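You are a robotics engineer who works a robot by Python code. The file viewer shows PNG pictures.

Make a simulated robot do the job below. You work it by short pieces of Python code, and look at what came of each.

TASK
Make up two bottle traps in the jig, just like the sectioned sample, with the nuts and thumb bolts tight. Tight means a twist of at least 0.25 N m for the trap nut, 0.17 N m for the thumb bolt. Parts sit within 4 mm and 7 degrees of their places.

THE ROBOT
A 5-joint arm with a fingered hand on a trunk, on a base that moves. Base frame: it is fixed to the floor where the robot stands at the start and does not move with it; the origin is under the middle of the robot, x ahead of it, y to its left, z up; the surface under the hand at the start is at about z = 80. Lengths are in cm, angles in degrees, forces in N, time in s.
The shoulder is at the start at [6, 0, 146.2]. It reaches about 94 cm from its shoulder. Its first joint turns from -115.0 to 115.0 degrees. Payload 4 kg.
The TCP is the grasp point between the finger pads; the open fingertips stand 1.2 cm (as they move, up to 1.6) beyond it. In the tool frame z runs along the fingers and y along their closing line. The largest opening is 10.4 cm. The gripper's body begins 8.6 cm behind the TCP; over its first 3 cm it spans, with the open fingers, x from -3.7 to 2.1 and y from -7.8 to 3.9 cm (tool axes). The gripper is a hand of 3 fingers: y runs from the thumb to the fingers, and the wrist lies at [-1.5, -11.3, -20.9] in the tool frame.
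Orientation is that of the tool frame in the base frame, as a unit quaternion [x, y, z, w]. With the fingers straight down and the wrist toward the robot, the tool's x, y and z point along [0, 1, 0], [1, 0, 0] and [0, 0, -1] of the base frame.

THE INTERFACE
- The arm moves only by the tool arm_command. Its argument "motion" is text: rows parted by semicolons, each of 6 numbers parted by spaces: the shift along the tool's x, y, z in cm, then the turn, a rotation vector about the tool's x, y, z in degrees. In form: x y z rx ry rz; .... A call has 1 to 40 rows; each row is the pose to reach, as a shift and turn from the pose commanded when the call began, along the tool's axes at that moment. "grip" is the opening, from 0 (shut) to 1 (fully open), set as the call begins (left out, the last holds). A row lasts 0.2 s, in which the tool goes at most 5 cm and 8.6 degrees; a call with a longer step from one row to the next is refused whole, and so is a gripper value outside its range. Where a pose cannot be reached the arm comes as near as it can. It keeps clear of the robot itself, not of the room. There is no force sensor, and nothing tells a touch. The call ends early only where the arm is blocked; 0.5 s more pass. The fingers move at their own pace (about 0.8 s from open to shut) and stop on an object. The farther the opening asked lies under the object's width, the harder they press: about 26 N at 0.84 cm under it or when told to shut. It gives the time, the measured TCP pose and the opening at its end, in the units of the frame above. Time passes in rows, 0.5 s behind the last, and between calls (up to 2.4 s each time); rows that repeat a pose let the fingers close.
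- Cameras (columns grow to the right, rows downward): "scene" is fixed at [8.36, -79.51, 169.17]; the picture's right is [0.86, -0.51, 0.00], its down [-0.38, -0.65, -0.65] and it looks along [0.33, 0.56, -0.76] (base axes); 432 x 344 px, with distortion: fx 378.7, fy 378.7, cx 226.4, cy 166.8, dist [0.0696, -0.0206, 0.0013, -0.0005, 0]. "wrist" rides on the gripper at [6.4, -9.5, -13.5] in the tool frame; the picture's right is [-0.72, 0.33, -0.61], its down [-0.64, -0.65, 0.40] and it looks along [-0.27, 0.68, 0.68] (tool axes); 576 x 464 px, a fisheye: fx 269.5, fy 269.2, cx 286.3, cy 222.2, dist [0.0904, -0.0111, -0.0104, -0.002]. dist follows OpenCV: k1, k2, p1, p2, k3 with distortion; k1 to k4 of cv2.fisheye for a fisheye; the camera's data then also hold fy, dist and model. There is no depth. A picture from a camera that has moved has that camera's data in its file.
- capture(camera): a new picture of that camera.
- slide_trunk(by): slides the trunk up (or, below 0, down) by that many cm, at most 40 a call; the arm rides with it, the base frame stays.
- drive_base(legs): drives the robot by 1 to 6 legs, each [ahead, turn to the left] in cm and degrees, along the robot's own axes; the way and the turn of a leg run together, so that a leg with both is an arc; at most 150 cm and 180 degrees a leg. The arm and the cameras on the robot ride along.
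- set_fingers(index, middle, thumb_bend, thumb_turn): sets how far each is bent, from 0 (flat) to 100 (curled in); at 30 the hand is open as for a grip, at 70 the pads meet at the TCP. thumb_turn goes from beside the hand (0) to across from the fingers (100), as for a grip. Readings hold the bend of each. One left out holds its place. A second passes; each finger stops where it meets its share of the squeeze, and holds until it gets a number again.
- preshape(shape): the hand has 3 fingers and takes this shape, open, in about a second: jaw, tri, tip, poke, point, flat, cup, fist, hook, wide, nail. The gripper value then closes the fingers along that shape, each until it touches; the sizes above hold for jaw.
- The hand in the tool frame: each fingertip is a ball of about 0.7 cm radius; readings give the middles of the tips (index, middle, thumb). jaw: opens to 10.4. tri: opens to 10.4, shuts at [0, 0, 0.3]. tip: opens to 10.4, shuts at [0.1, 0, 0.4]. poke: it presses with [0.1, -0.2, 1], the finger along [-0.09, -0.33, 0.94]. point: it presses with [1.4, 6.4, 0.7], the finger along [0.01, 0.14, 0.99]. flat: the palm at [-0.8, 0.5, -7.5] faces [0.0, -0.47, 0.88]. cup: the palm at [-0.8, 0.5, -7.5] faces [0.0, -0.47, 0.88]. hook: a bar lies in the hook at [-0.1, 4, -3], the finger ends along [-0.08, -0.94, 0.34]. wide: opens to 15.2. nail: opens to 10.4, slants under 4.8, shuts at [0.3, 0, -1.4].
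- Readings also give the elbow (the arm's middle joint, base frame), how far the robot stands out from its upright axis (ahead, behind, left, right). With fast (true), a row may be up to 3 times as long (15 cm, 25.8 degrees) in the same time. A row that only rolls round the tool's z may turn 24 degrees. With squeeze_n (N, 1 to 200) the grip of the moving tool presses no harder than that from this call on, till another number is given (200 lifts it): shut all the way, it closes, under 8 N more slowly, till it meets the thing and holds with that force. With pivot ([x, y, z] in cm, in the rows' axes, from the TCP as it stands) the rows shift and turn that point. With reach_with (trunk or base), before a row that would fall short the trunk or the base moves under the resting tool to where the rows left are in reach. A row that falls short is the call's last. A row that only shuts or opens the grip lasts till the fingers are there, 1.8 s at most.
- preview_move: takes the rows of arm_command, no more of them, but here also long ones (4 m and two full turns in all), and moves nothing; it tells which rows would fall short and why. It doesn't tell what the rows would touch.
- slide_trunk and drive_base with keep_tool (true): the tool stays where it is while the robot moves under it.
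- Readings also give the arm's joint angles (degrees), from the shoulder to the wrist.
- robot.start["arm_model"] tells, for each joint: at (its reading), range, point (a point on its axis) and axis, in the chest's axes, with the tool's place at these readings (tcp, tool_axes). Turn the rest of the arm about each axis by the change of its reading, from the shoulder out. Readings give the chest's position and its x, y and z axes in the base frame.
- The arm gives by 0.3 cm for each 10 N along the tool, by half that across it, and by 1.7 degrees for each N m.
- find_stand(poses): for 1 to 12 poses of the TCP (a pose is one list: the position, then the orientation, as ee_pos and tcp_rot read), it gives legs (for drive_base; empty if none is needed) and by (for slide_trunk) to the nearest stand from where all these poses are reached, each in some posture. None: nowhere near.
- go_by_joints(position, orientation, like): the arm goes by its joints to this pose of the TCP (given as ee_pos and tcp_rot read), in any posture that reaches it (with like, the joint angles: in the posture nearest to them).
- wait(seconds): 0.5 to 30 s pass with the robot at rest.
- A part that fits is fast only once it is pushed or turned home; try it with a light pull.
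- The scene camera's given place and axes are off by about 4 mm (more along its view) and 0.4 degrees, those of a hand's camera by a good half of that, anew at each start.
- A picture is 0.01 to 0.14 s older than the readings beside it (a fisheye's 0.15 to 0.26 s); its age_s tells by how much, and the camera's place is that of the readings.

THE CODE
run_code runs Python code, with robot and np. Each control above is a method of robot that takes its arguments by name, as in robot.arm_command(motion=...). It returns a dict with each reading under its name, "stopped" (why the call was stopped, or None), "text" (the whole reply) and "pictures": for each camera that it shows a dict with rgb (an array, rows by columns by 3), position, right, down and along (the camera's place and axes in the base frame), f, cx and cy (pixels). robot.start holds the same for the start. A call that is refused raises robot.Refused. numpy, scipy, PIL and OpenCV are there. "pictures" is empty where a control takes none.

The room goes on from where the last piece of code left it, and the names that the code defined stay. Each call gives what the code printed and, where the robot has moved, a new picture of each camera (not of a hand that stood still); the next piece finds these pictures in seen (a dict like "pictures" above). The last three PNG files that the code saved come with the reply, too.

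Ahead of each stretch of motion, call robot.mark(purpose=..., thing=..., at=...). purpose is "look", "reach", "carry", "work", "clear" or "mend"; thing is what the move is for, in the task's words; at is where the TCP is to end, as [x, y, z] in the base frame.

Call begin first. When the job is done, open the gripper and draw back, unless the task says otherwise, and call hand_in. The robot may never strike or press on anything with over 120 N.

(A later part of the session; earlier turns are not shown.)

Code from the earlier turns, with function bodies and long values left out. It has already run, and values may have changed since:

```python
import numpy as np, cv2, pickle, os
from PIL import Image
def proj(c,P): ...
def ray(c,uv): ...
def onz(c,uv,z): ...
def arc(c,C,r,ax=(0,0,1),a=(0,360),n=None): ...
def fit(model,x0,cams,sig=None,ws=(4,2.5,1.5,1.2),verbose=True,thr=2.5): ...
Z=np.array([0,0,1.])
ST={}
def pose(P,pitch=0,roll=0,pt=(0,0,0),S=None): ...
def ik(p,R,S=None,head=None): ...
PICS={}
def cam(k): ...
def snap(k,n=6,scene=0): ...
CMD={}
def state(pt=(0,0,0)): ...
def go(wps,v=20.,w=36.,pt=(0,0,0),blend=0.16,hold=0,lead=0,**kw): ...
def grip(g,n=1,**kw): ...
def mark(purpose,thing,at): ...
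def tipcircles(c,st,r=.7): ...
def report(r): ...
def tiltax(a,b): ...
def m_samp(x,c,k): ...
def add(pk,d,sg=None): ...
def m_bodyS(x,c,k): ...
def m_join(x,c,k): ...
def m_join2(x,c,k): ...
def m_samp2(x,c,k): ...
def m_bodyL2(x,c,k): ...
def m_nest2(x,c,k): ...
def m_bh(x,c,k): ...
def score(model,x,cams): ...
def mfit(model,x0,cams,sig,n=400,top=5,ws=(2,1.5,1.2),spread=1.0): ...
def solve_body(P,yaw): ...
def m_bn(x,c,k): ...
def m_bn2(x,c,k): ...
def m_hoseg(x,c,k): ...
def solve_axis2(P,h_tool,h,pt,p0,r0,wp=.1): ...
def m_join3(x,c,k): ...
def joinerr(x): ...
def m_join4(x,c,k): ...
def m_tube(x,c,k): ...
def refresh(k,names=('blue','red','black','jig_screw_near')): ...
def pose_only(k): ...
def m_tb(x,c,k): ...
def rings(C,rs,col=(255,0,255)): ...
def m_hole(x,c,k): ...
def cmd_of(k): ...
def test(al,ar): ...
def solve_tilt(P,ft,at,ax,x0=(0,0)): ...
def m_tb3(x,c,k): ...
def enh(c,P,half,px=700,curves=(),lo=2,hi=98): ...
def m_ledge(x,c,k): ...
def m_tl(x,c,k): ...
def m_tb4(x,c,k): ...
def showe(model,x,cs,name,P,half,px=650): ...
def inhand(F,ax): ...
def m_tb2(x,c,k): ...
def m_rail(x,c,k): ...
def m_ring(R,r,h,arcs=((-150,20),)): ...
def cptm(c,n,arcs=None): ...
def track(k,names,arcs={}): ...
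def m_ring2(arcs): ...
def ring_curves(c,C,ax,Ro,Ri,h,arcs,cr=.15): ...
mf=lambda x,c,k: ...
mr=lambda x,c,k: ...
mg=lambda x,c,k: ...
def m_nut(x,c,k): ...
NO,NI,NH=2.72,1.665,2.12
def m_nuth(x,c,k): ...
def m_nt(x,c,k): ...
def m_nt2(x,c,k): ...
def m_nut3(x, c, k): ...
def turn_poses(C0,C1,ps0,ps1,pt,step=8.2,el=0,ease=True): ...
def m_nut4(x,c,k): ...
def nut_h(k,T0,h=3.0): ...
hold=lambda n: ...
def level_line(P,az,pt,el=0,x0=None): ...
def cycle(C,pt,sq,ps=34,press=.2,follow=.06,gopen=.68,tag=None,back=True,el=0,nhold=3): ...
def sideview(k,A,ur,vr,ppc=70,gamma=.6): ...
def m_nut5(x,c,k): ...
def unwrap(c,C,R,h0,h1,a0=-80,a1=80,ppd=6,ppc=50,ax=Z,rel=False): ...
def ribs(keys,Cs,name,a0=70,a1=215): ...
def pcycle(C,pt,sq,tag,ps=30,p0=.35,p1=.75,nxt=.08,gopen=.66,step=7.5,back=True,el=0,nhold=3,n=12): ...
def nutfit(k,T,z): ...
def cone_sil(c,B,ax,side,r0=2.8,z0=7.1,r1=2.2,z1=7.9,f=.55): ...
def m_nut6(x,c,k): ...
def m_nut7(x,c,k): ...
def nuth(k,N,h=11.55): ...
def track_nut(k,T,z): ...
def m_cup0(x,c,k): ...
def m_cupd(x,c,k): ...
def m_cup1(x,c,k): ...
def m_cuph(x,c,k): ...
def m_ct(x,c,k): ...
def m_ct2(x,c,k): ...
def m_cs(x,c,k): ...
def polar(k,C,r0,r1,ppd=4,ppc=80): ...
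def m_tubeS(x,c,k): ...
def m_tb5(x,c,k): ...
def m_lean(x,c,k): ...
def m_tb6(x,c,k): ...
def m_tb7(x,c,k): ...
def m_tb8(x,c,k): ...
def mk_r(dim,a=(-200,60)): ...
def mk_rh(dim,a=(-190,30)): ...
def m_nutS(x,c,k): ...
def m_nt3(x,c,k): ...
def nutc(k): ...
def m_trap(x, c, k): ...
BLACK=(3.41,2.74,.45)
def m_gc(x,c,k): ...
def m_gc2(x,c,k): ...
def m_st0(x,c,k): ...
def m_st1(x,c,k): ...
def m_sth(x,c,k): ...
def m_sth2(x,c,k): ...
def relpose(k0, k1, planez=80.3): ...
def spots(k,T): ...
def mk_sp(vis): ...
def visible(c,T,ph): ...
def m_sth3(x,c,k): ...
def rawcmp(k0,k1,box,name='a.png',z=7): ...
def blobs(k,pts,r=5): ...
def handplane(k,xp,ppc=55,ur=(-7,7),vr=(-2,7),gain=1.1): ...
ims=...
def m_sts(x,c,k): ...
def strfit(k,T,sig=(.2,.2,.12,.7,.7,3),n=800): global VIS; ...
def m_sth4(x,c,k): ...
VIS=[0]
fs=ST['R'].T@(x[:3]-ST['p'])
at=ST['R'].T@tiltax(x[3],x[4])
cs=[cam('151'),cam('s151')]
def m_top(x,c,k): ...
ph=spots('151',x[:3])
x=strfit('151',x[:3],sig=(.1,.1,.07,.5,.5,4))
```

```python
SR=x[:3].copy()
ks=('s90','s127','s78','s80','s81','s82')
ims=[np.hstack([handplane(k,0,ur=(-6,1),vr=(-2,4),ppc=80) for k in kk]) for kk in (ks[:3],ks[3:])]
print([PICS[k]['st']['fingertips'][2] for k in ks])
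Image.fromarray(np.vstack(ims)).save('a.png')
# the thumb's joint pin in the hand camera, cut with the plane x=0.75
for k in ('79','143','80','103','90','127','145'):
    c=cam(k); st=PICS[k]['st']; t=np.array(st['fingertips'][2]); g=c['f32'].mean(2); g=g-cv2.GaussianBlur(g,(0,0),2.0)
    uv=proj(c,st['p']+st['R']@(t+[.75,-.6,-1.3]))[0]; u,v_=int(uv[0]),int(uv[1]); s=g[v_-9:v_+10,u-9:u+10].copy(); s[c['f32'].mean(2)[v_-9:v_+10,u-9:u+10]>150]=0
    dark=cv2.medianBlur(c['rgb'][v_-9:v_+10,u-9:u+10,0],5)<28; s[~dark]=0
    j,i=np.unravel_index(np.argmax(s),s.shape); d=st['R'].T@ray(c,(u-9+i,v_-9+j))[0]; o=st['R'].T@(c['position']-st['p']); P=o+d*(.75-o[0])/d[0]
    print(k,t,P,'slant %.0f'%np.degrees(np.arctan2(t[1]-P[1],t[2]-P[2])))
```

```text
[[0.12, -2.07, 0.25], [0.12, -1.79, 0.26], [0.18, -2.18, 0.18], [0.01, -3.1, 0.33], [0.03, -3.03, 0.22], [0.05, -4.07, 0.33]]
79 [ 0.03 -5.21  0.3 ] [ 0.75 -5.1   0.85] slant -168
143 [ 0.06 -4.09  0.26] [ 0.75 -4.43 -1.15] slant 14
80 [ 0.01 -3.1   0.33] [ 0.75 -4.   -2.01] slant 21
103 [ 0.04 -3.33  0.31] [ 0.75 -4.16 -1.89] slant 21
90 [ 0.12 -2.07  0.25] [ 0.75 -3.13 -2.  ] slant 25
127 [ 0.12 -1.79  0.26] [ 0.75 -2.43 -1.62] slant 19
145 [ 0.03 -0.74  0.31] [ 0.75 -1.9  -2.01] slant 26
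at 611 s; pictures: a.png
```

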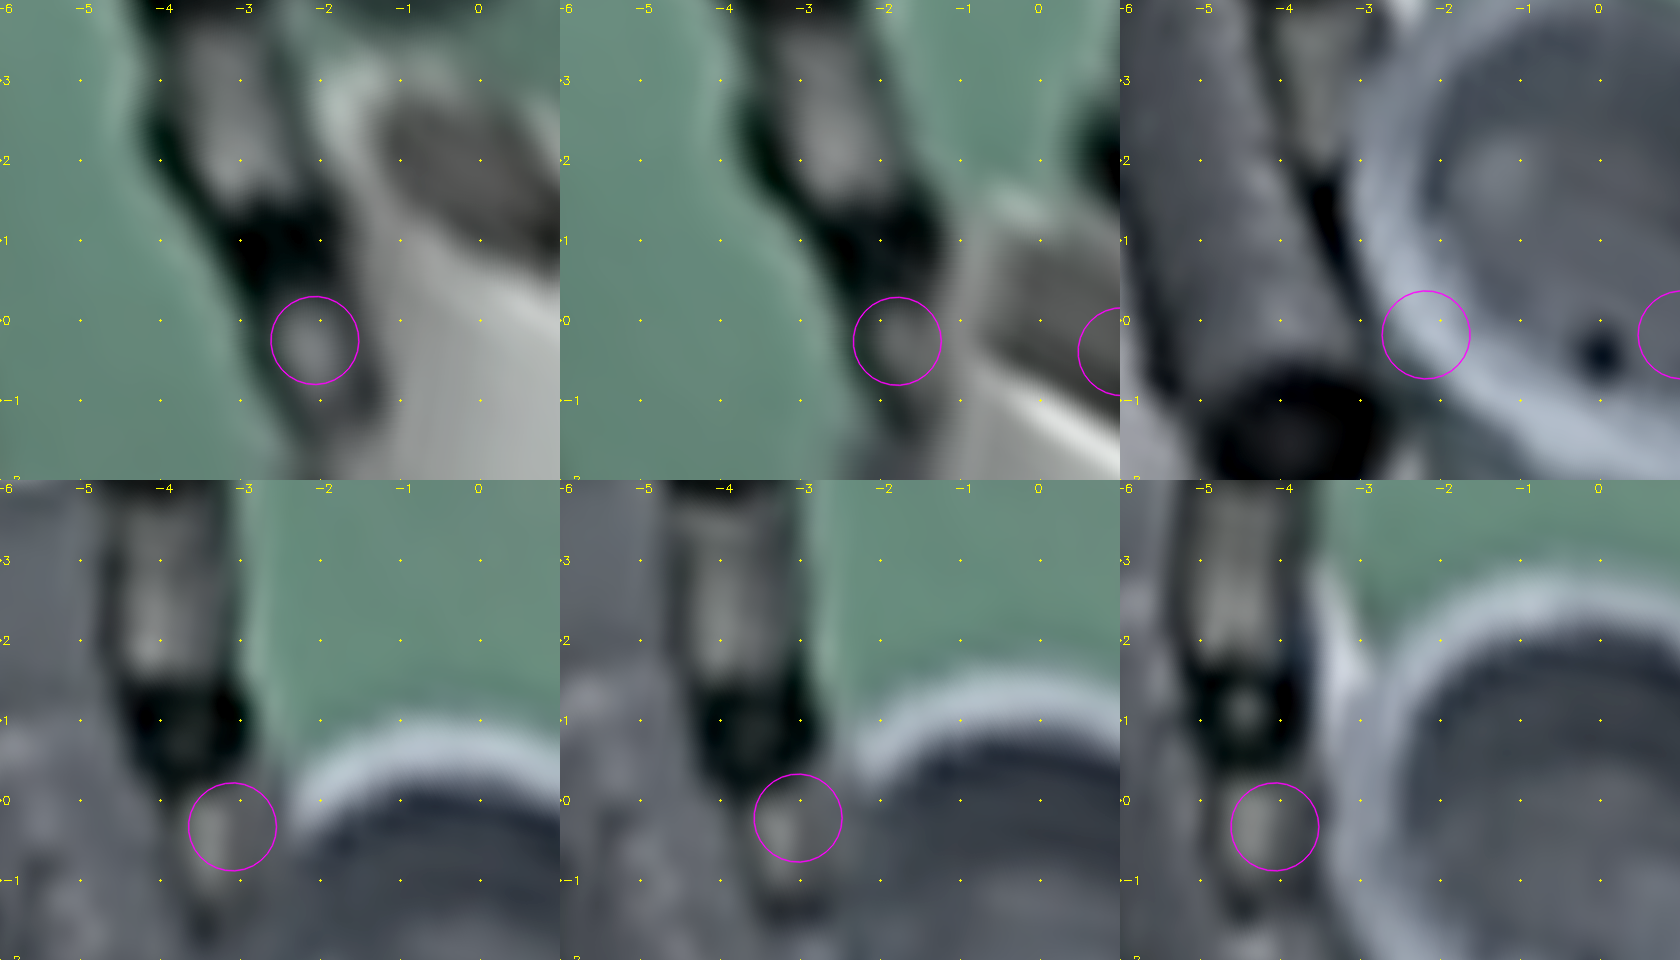

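```python
PTV=np.array([-.13,1.36,-.68]); off=ST['p']-CMD['p']
G=SR-off*[1,1,.7]; print(G)
go([(G,-1,0,2.5)],pt=PTV,grip=.79,squeeze_n=4,lead=1,w=10)
snap('152',12); x=strfit('152',SR,sig=(.2,.2,.08,.7,.7,3))
showe(m_sth3,x,[cam('152')],'a.png',x[:3],6,700)
```

```text
[ 55.54 -23.3   82.18]
t 612.9 stop=None p [ 54.54 -22.62  81.32] off [ 0.14 -0.04 -0.16] rot [-0.03 -0.08 -0.04] w 8.16 bend [38.0, 39.0, 39.0, 98.0] tips [[0.61, 4.76, 0.39], [-1.08, 4.8, 0.38], [-0.01, -4.8, 0.28]]
fit [55.03, -23.195, 81.94, 0.109, -0.188, 33.659] sd [0.03, 0.04, 0.06, 0.41, 0.35, 1.23] med px [[0.23, 0.89, 0.6, 0.21, 0.24, 0.15]]
152 in hand [-0.29  0.71 -0.61] axis [-0.    0.02 -1.  ] top at fingers -0.53 thumb -0.69
at 613 s; pictures: scene, wrist, a.png
```

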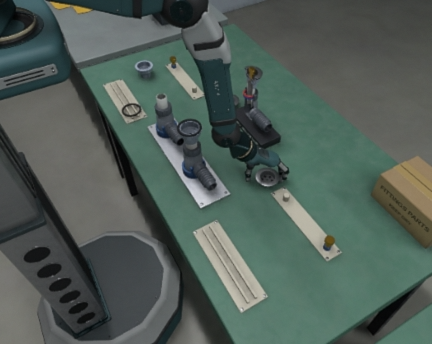

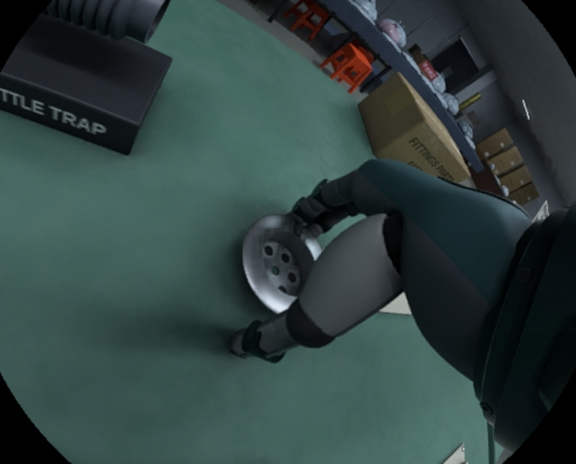

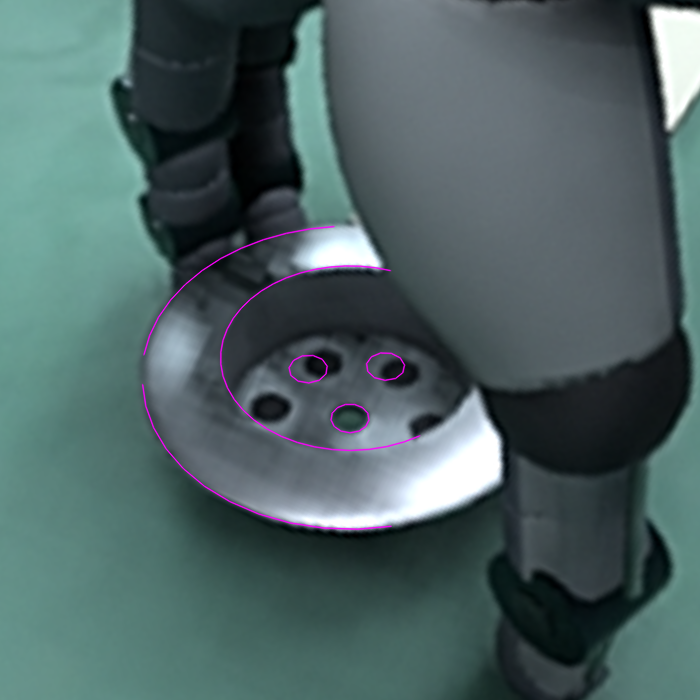

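```python
ph=spots('152',x[:3]); print(ph)
x=strfit('152',x[:3],sig=(.15,.15,.1,2,2,8),n=2500); ph=x[5]
snap('152b',1,scene=12)
a=fit(m_sts,[55.6,-23.3,82.02],[cam('s151')],sig=[.4,.4,.001],ws=(2,1.5,1.2)); b=mfit(m_sts,[55.1,-23.2,82.02],[cam('s152b')],sig=[.4,.4,.001],n=300); print('moved',b-a)
Image.fromarray(np.hstack([enh(cam('152'),x[:3],6,700,curves=m_sth3(x,cam('152'),0))[1],enh(cam('s152b'),x[:3],7,700,curves=m_sts(b,cam('s152b'),0)+tipcircles(cam('s152b'),ST,.55))[1]])).save('a.png')
```

```text
28
fit [55.045, -23.221, 81.899, 0.003, -0.159, 20.952] sd [0.03, 0.04, 0.06, 0.43, 0.35, 0.77] med px [[0.09, 0.08, 0.63, 0.2, 0.21, 0.12]]
152 in hand [-0.31  0.73 -0.57] axis [-0.    0.02 -1.  ] top at fingers -0.49 thumb -0.64
fit [55.462, -23.298, 82.02] sd [0.05, 0.05, 0.0] med px [[0.2, 0.13]]
fit [55.065, -23.328, 82.02] sd [0.05, 0.05, 0.0] med px [[0.26, 0.06]]
moved [-0.4  -0.03 -0.  ]
at 613 s; pictures: a.png
```

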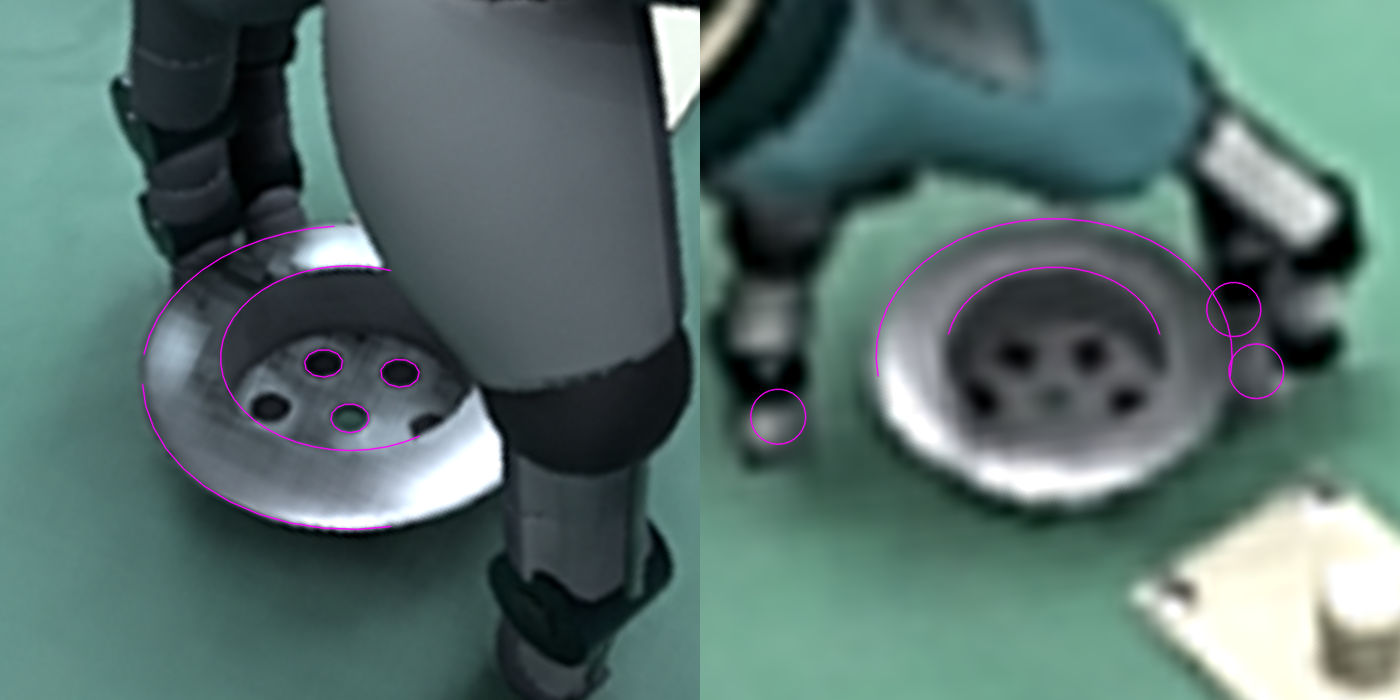

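```python
r=robot.set_fingers(thumb_bend=60); report(r)
c=snap('153',12,scene=12); cs=[cam('153'),cam('s153')]
def strfit2(k,T,tilt=(0,0),sig=(.3,.3,.3,5,5,6),vis=None,n=3000):
    global VIS
    cs=[cam(k),cam('s'+k)]; VIS=vis if vis is not None else visible(cs[0],T,ph)
    x=mfit(m_sth4,np.r_[T,tilt,ph,-.05,-.08],cs,sig=list(sig)+[.1,.1],n=n,top=10); st=PICS[k]['st']
    q=st['R'].T@(x[:3]-st['p']); a=st['R'].T@tiltax(x[3],x[4]); print(k,'in hand',q,'axis',a,'top at fingers %.2f thumb %.2f'%(q[2]+3.56*a[1],q[2]-3.56*a[1])); return x
x=strfit2('153',x[:3]+[.2,-.1,.3])
showe(m_sth4,x,cs,'a.png',x[:3],6.5,700)
```

```text
t 614.1 stop=None p [ 54.41 -22.53  81.35] off [ 0.01  0.05 -0.13] rot [ 0.04  0.24 -0.04] w 7.06 bend [38.0, 39.0, 40.0, 99.0] tips [[0.5, 4.78, 0.39], [-1.08, 4.8, 0.38], [0.21, -3.78, 0.43]]
fit [55.116, -23.372, 82.116, 0.061, -0.331, 20.429, -0.146, -0.105] sd [0.04, 0.04, 0.06, 0.44, 0.39, 0.73, 0.06, 0.08] med px [[0.09, 0.14, 0.09, 0.81, 0.24, 0.16, 0.07], [0.09, 0.3]]
153 in hand [-0.44  1.02 -0.75] axis [-0.01  0.02 -1.  ] top at fingers -0.69 thumb -0.81
at 614 s; pictures: scene, wrist, a.png
```

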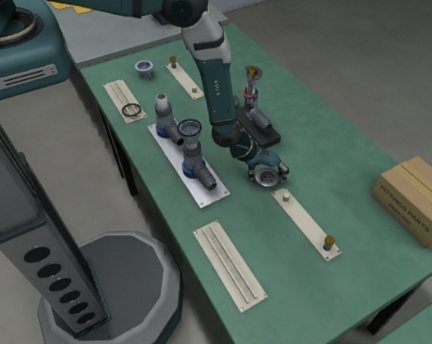

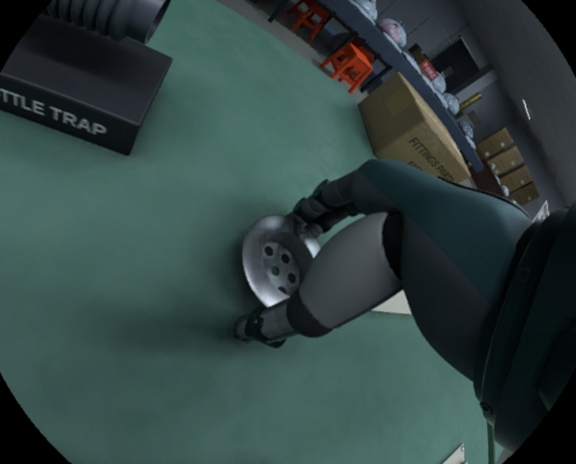

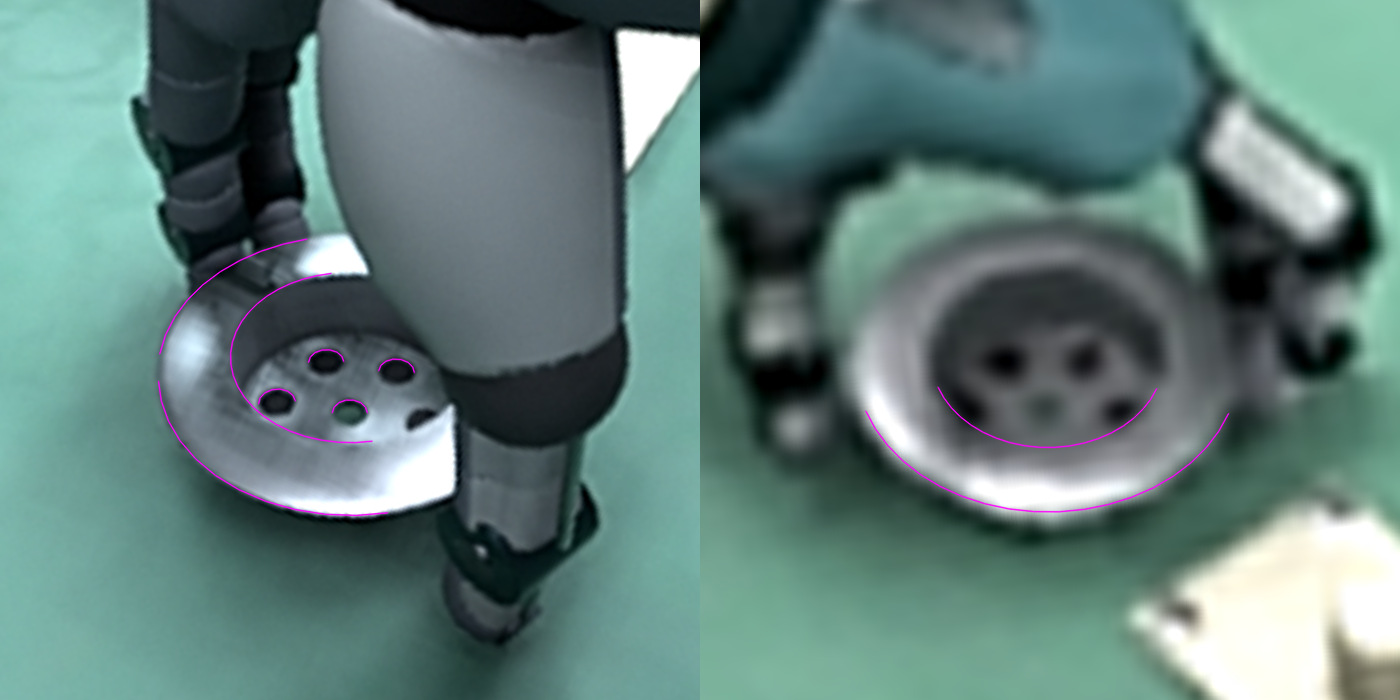

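```python
print(r['text'])
r2=robot.capture(camera='wrist'); print({k:r2[k] for k in r2 if k not in ('pictures','text')})
```

```text
t: 614.1
ee_pos: [54.41, -22.53, 81.35]
tcp_rot: [0.851, 0.525, 0.003, 0.006]
gripper_width: 7.06
shape: fingers
bend: [38.0, 39.0, 40.0, 99.0]
fingertips: [[0.5, 4.78, 0.39], [-1.08, 4.8, 0.38], [0.21, -3.78, 0.43]]
joint angles: [26.6, 92.7, 0.0, 80.2, 0.0, -30.8, -0.1]
elbow: [35.99, -15.17, 136.91]
trunk travel left (down, up): [-93.5, 5.5]
robot x, y, heading: [-0.05, -0.06, -0.1]
stands out: [60.9, 28.6, 32.6, 32.6]
chest position: [0.07, -0.06, 142.31]
chest axes: [[1.0, -0.0014, 0.0001], [0.0014, 1.0, -0.0001], [-0.0001, 0.0001, 1.0]]
{'stopped': None, 'taken': ''}
at 614 s; pictures: none, as the robot has not moved
```

```python
r=robot.set_fingers(thumb_bend=60); report(r)
c=snap('154',12,scene=12); cs=[cam('154'),cam('s154')]
x=strfit2('154',x[:3]+[.1,-.05,.1])
showe(m_sth4,x,cs,'a.png',x[:3],6.5,700)
```

```text
t 614.9 stop=None p [ 54.44 -22.55  81.3 ] off [ 0.04  0.03 -0.18] rot [0.01 0.08 0.12] w 7.05 bend [38.0, 39.0, 44.0, 99.0] tips [[0.5, 4.78, 0.39], [-1.08, 4.8, 0.38], [0.18, -3.71, 0.4]]
fit [55.12, -23.308, 82.045, 0.119, 0.047, 20.27, -0.127, -0.122] sd [0.04, 0.04, 0.07, 0.43, 0.39, 0.76, 0.06, 0.08] med px [[0.15, 0.14, 0.06, 0.88, 0.21, 0.17, 0.12], [0.08, 0.3]]
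154 in hand [-0.38  0.96 -0.73] axis [ 0.    0.02 -1.  ] top at fingers -0.67 thumb -0.79
at 615 s; pictures: scene, wrist, a.png
```

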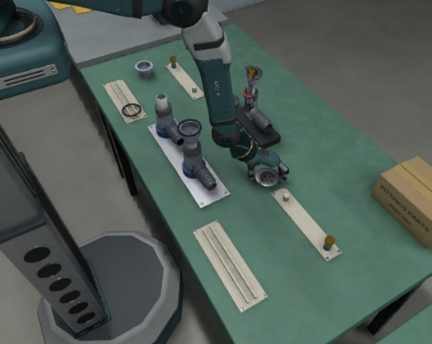

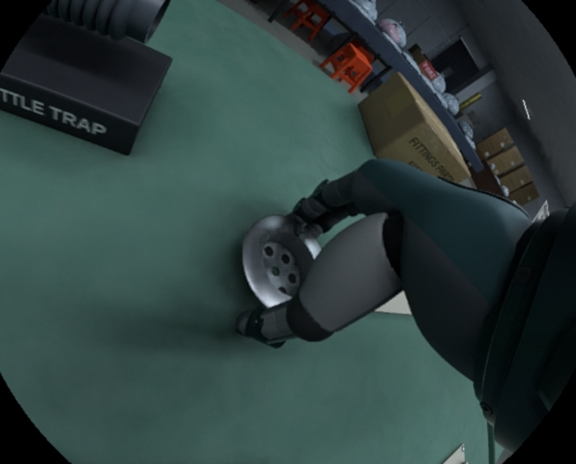

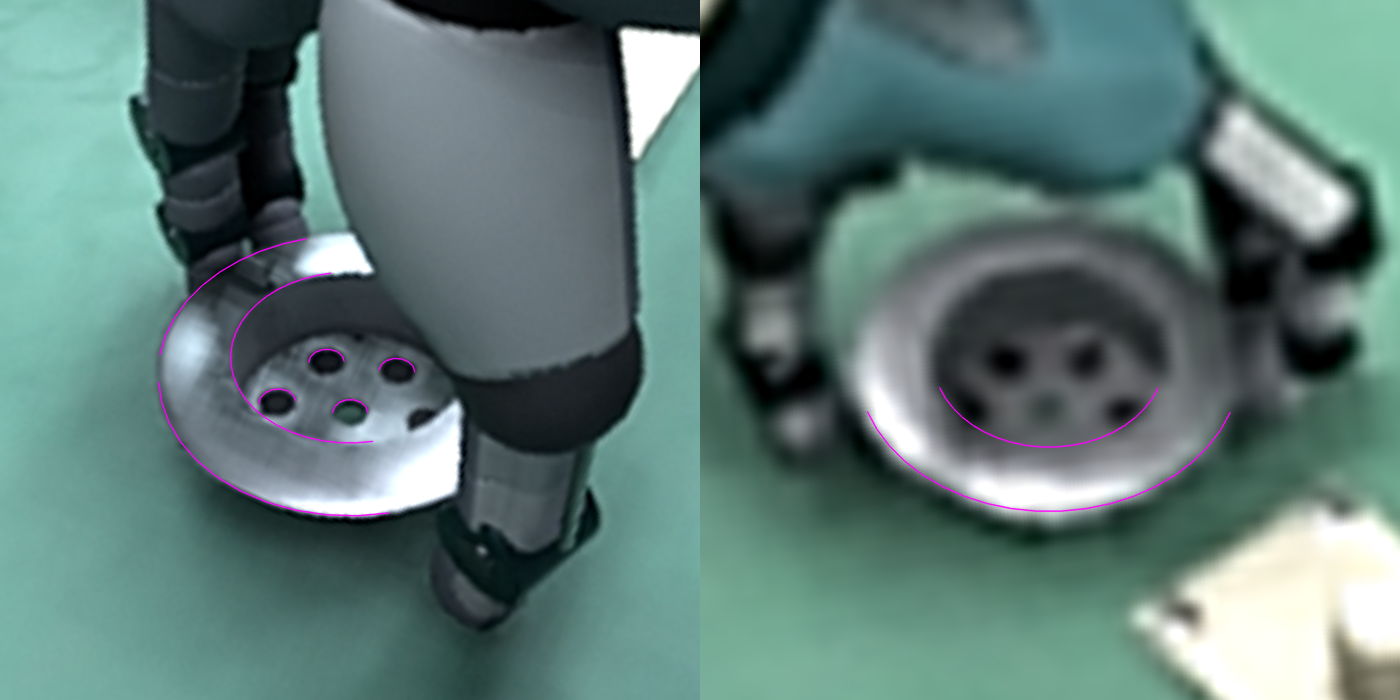

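```python
G=G+[0,0,.27]
go([(G,-1,0,1.5)],pt=PTV)
r=robot.set_fingers(thumb_bend=60); report(r)
c=snap('155',12,scene=12); cs=[cam('155'),cam('s155')]
x=strfit2('155',x[:3]+[.1,-.05,.1])
showe(m_sth4,x,cs,'a.png',x[:3],6.5,700)
```

```text
t 616.0 stop=None p [ 54.45 -22.62  81.53] off [ 0.05 -0.04 -0.22] rot [0.01 0.08 0.1 ] w 7.05 bend [38.0, 39.0, 47.0, 99.0] tips [[0.5, 4.78, 0.39], [-1.08, 4.8, 0.38], [0.23, -3.71, 0.34]]
t 617.3 stop=None p [ 54.44 -22.62  81.51] off [ 0.04 -0.04 -0.24] rot [0.01 0.08 0.1 ] w 6.31 bend [37.0, 38.0, 49.0, 99.0] tips [[0.5, 4.98, 0.48], [-1.08, 4.8, 0.38], [0.15, -2.79, 0.25]]
fit [55.384, -23.434, 82.032, 0.118, -0.476, 20.276, -0.154, -0.152] sd [0.04, 0.05, 0.07, 0.44, 0.39, 0.78, 0.06, 0.08] med px [[0.16, 0.21, 0.07, 0.99, 0.18, 0.32, 0.04], [0.1, 0.26]]
155 in hand [-0.31  1.22 -0.5 ] axis [-0.01  0.02 -1.  ] top at fingers -0.42 thumb -0.58
at 617 s; pictures: scene, wrist, a.png
```

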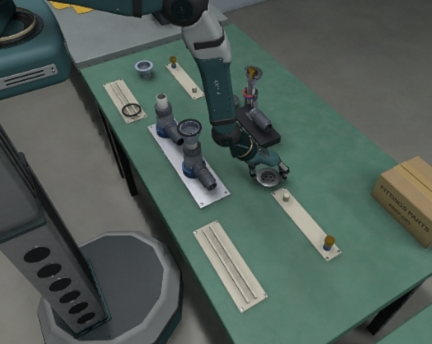

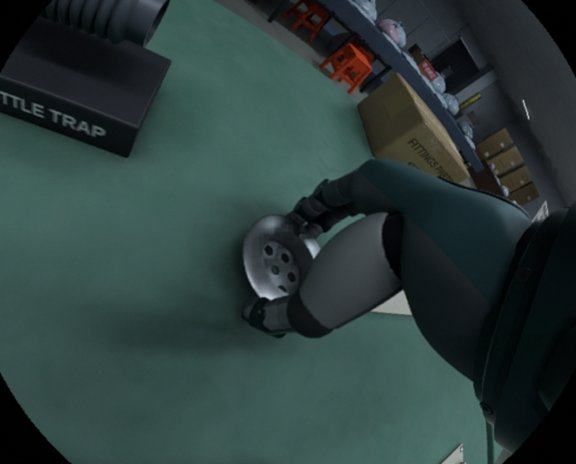

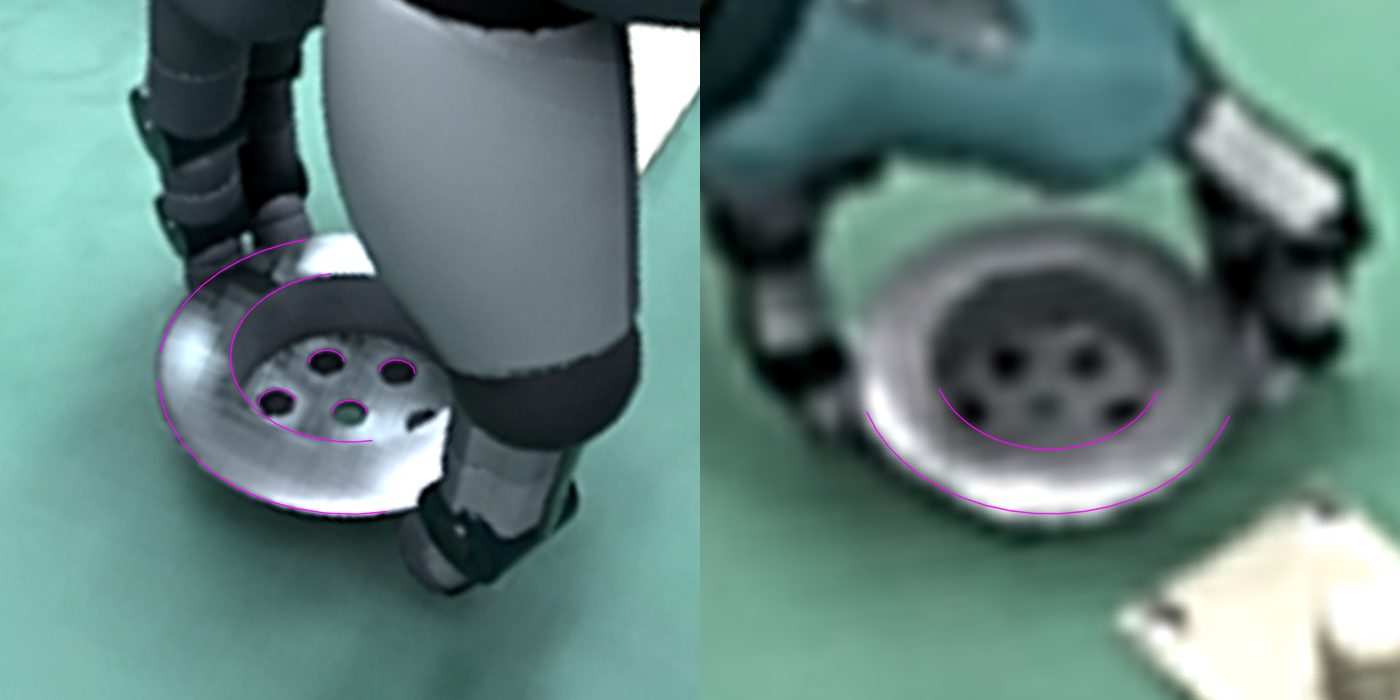

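```python
import inspect
snap('156',10,scene=10)
print(x)
x=strfit2('156',[55.4,-23.4,82.03])
showe(m_sth4,x,[cam('156'),cam('s156')],'a.png',x[:3],7)
Image.fromarray(cv2.resize(cam('156')['rgb'],None,fx=2,fy=2,interpolation=cv2.INTER_CUBIC)).save('b.png')
Image.fromarray(cv2.resize(cam('s156')['rgb'],None,fx=2.5,fy=2.5,interpolation=cv2.INTER_CUBIC)).save('c.png')
```

```text
[ 55.38 -23.43  82.03   0.12  -0.48  20.28  -0.15  -0.15]
fit [55.393, -23.445, 82.013, 0.11, -0.396, 20.2, -0.155, -0.137] sd [0.04, 0.05, 0.07, 0.45, 0.39, 0.78, 0.06, 0.08] med px [[0.16, 0.2, 0.05, 0.95, 0.18, 0.3, 0.07], [0.1, 0.24]]
156 in hand [-0.31  1.23 -0.48] axis [-0.01  0.02 -1.  ] top at fingers -0.41 thumb -0.56
at 617 s; pictures: a.png, b.png, c.png
```

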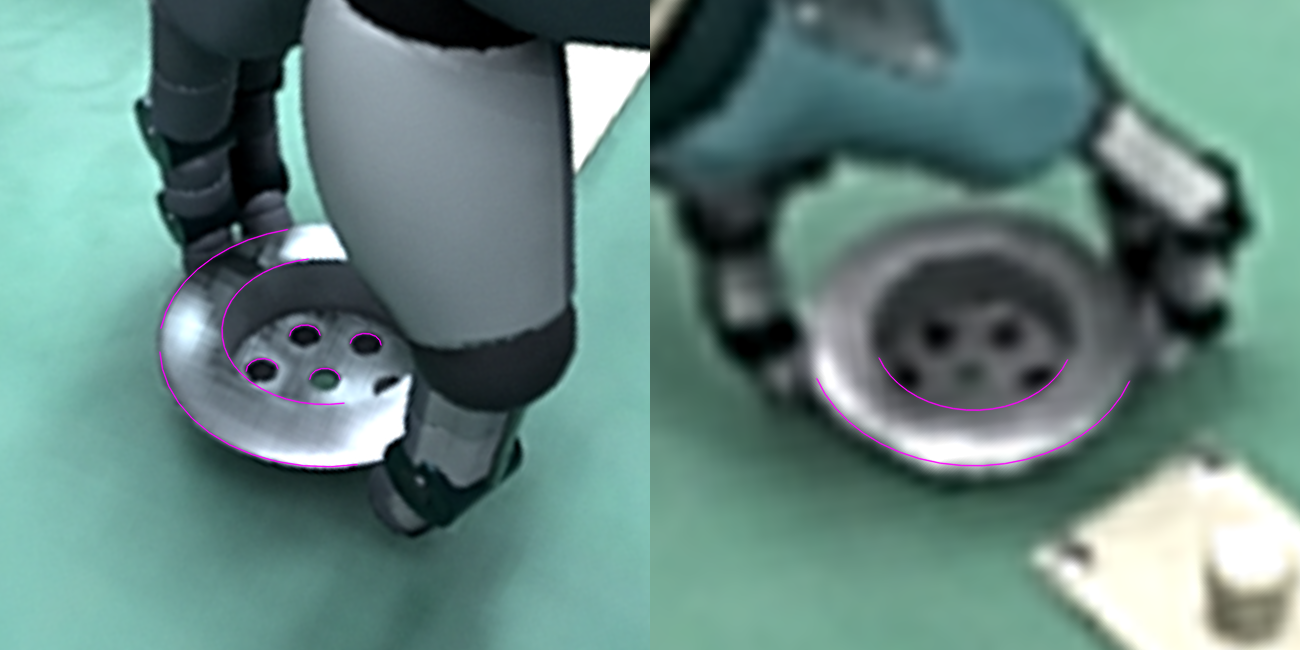

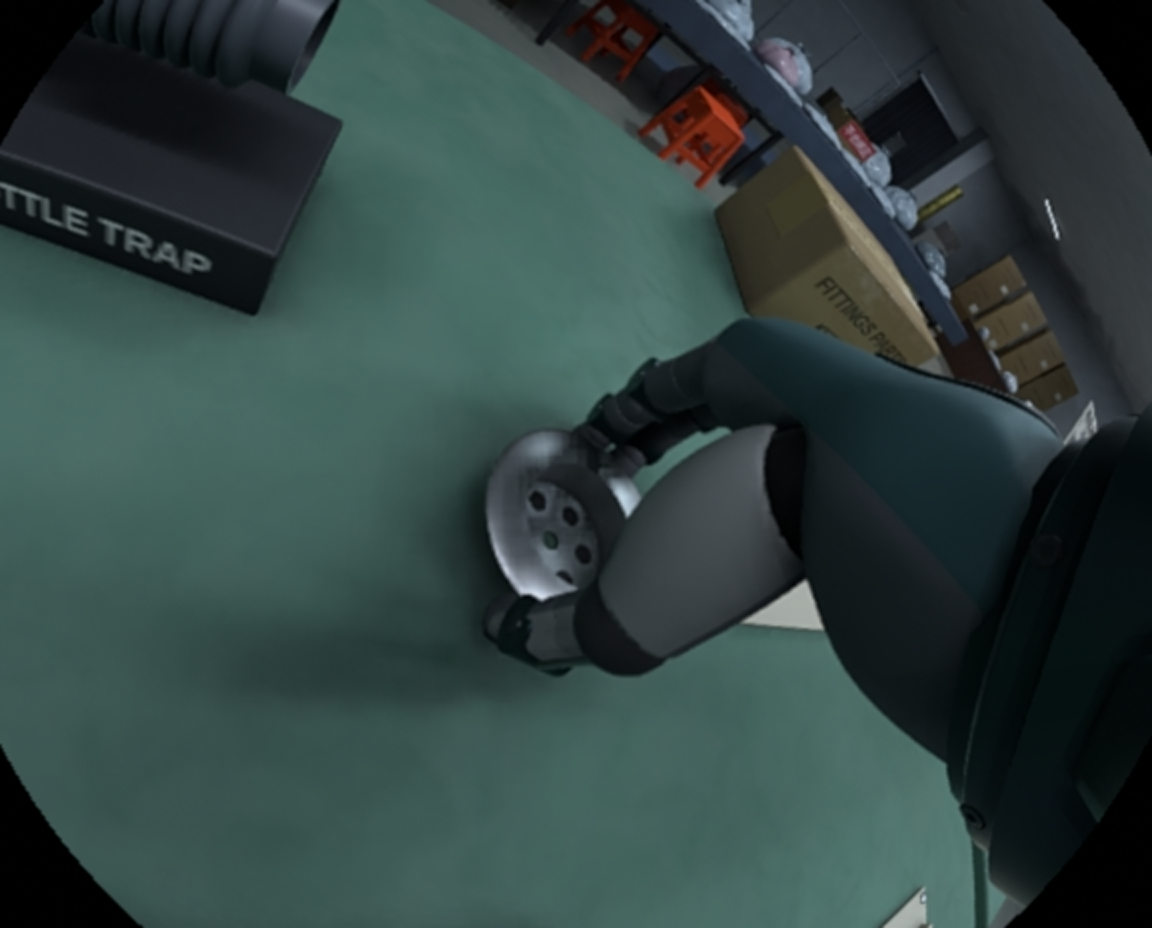

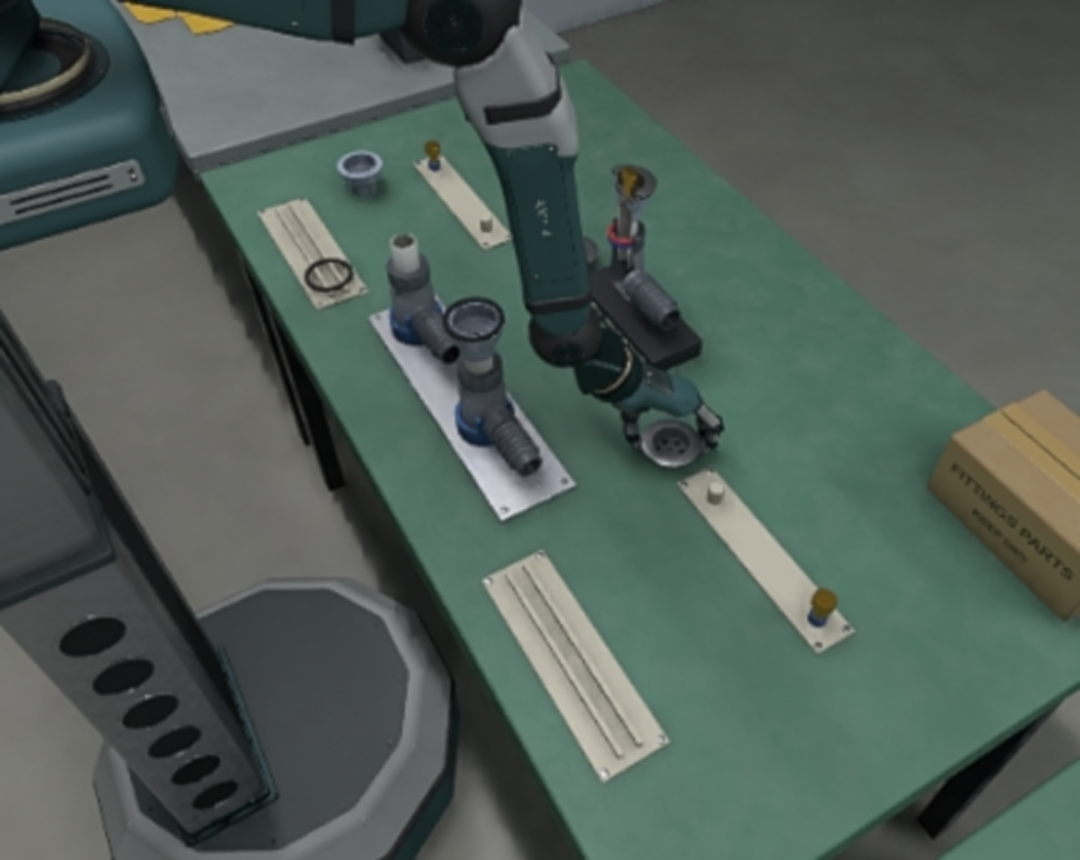

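```python
PTV=np.array([-.13,1.36,-.68]); G=state(PTV); print(G)
mark('carry','strainer (right trap)',[37.6,-9.1,100])
r=go([(G[:3]+1.4*Z,-1,0)],v=3,pt=PTV)
snap('157',10,scene=10)
x=strfit2('157',[55.4,-23.4,83.3],sig=(.3,.3,.5,5,5,6))
showe(m_sth4,x,[cam('157'),cam('s157')],'a.png',x[:3],7)
rawcmp('156','157',(225,180,345,345),'b.png',6)
```

```text
[ 55.54 -23.3   82.45  -1.     0.  ]
t 618.7 stop=None p [ 54.48 -22.64  83.01] off [ 0.08 -0.06 -0.14] rot [0.01 0.08 0.1 ] w 6.29 bend [37.0, 38.0, 48.0, 99.0] tips [[0.61, 5.01, 0.38], [-1.08, 4.8, 0.38], [0.15, -2.79, 0.25]]
fit [55.307, -23.494, 83.549, 0.884, 0.377, 20.252, -0.133, -0.121] sd [0.04, 0.04, 0.07, 0.48, 0.39, 0.76, 0.06, 0.08] med px [[0.06, 0.14, 0.1, 0.54, 0.37, 0.19, 0.18], [0.07, 0.51]]
157 in hand [-0.4   1.13 -0.52] axis [ 0.01  0.03 -1.  ] top at fingers -0.42 thumb -0.62
at 619 s; pictures: scene, wrist, a.png, b.png
```

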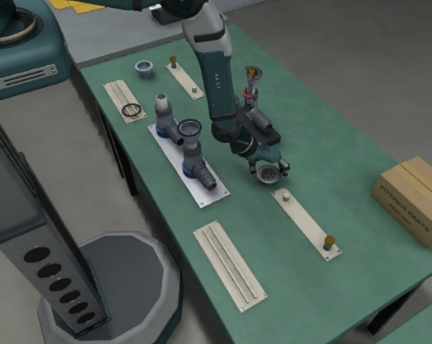

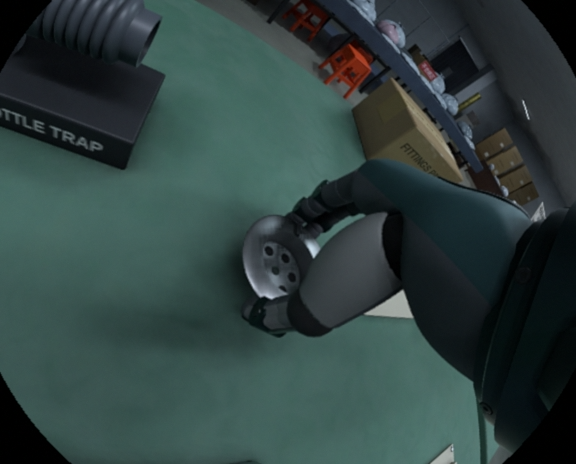

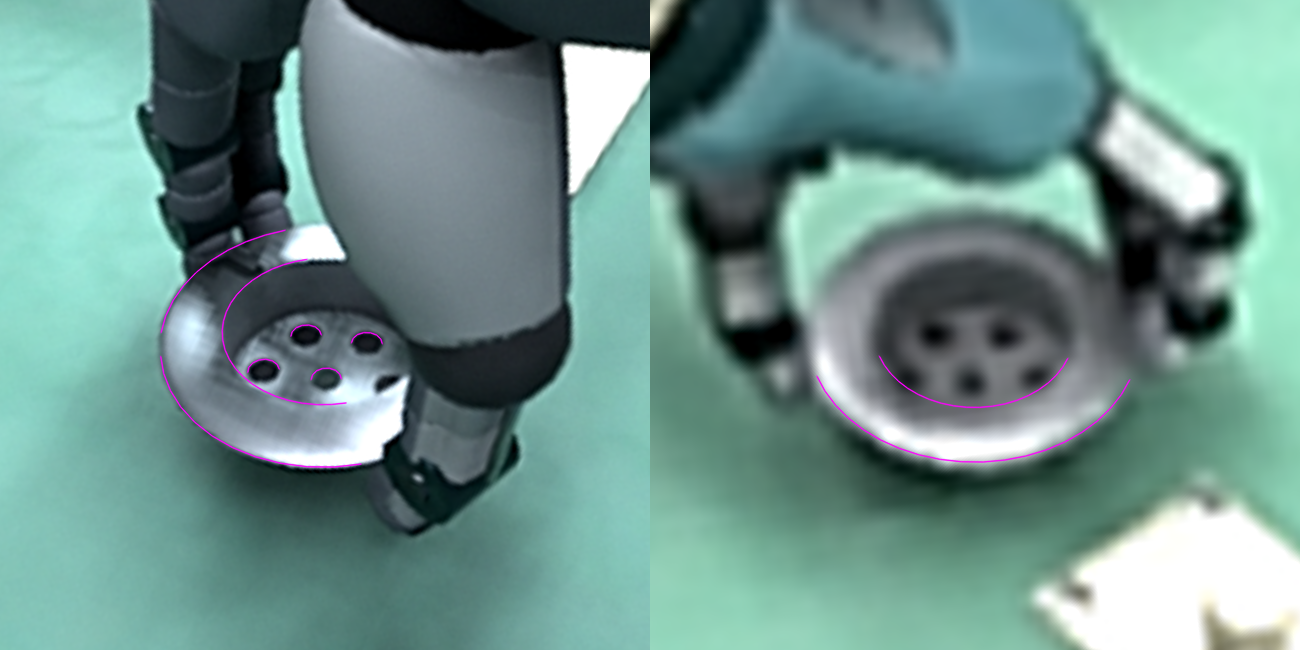

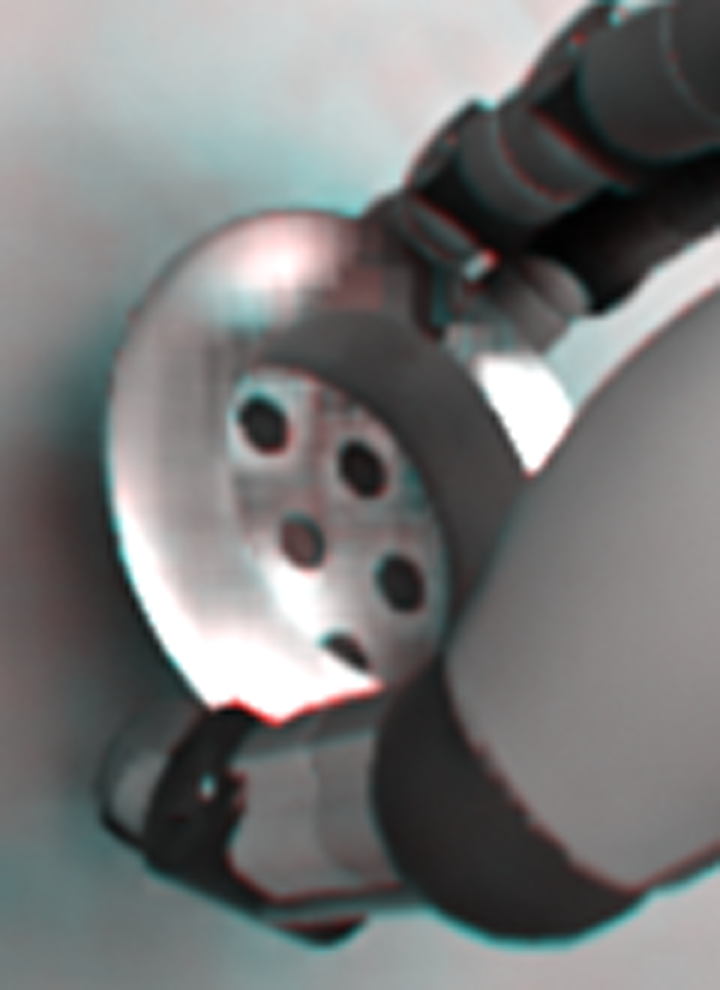

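```python
G=state(PTV)
r=go([(G[:3]+2.5*Z,-1,0)],v=4,pt=PTV)
snap('158',10,scene=10)
x=strfit2('158',x[:3]+2.5*Z,sig=(.3,.3,.5,5,5,6))
rawcmp('157','158',(225,180,345,345),'b.png',6)
```

```text
t 620.2 stop=None p [ 54.42 -22.63  85.63] off [ 0.02 -0.05 -0.02] rot [-0.06  0.18  0.1 ] w 6.29 bend [37.0, 38.0, 48.0, 99.0] tips [[0.61, 5.01, 0.38], [-1.08, 4.8, 0.38], [0.15, -2.79, 0.25]]
fit [55.248, -23.562, 86.094, 1.06, 0.351, 20.076, -0.079, -0.116] sd [0.04, 0.04, 0.06, 0.44, 0.4, 0.75, 0.06, 0.08] med px [[0.11, 0.05, 0.07, 0.4, 0.36, 0.23, 0.11], [0.12, 0.32]]
158 in hand [-0.47  1.16 -0.45] axis [ 0.01  0.03 -1.  ] top at fingers -0.34 thumb -0.55
at 620 s; pictures: scene, wrist, b.png
```

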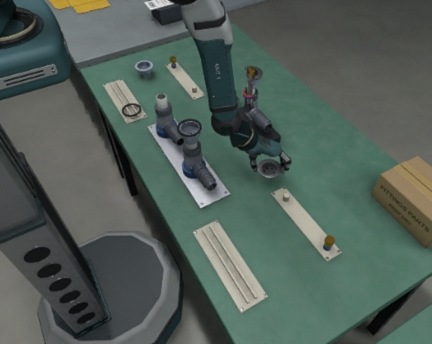

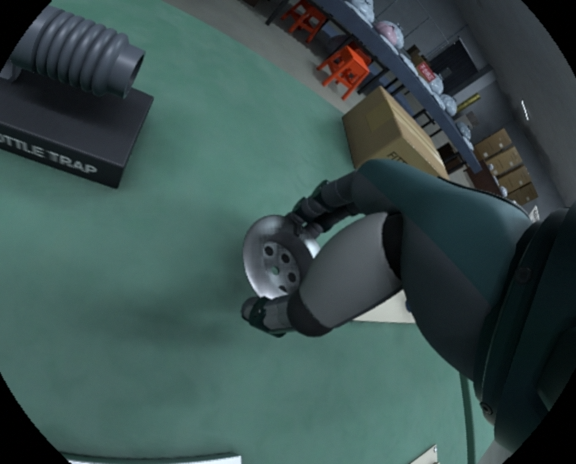

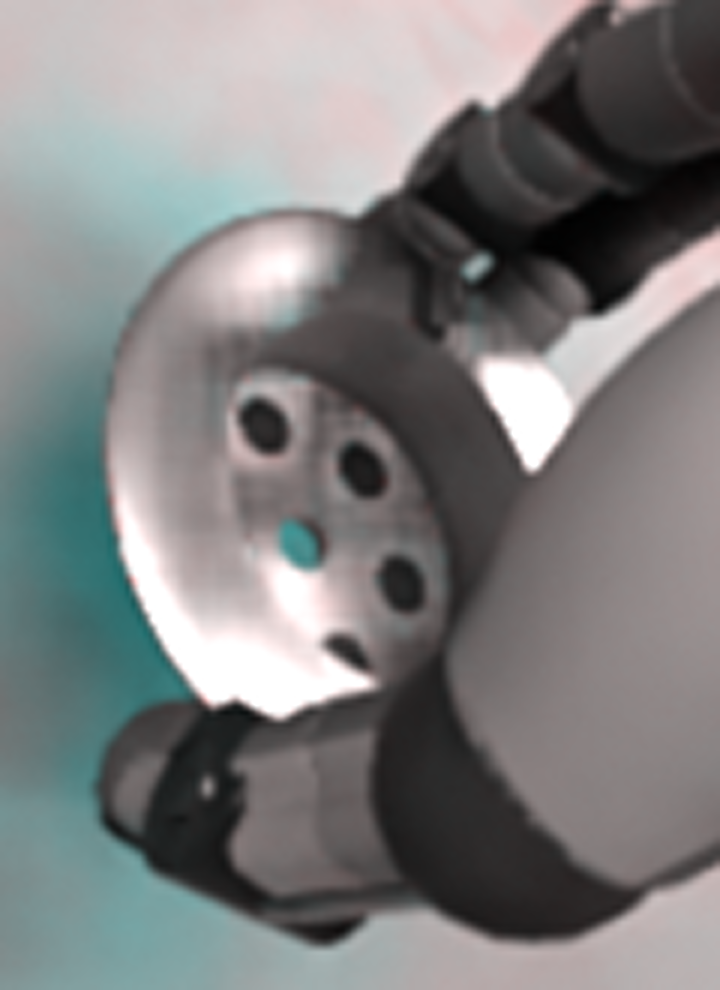

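```python
FT=np.array([-.40,1.15,-.49]); AT=np.array([.01,.03,-1.]); AT/=np.linalg.norm(AT)
H=np.array([37.6,-9.12,101.9]); v=solve_tilt(H,FT,AT,Z); print(v, ik(*pose(H,*v,FT)))
S0=state(FT); print(S0)
mark('carry','strainer (right trap)',pose(H,*v,FT)[0])
W=[([55.2,-23.4,98],-1,0,11),([50,-19.5,102.8],v[0],v[1],11),([39.5,-10.7,102.5],v[0],v[1],11),(H,v[0],v[1],5)]
r=go(W,pt=FT,blend=.3)
snap('159',10,scene=12)
x=strfit2('159',H,sig=(.3,.3,.3,3,3,20))
rawcmp('158','159',(225,180,345,345),'b.png',6)
showe(m_sth4,x,[cam('159'),cam('s159')],'a.png',x[:3]-2*Z,7)
```

```text
[-1.72  0.92] [ 17.92  60.78 144.57 -64.08   0.92]
[ 55.24 -23.45  86.16  -1.    -0.  ]
t 625.3 stop=None p [ 36.83  -8.51 101.33] off [ 0.17 -0.14 -0.05] rot [-0.28  0.05 -0.07] w 6.26 bend [37.0, 38.0, 48.0, 99.0] tips [[0.61, 5.01, 0.38], [-1.08, 4.8, 0.38], [0.15, -2.79, 0.25]]
fit [37.574, -9.406, 101.839, 0.73, 0.446, 27.534, -0.011, -0.139] sd [0.04, 0.03, 0.06, 0.39, 0.4, 0.77, 0.06, 0.08] med px [[0.12, 0.14, 0.1, 0.39, 0.07, 0.21, 0.45], [0.17, 0.25]]
159 in hand [-0.61  1.01 -0.48] axis [ 0.02  0.04 -1.  ] top at fingers -0.34 thumb -0.62
at 625 s; pictures: scene, wrist, b.png, a.png
```

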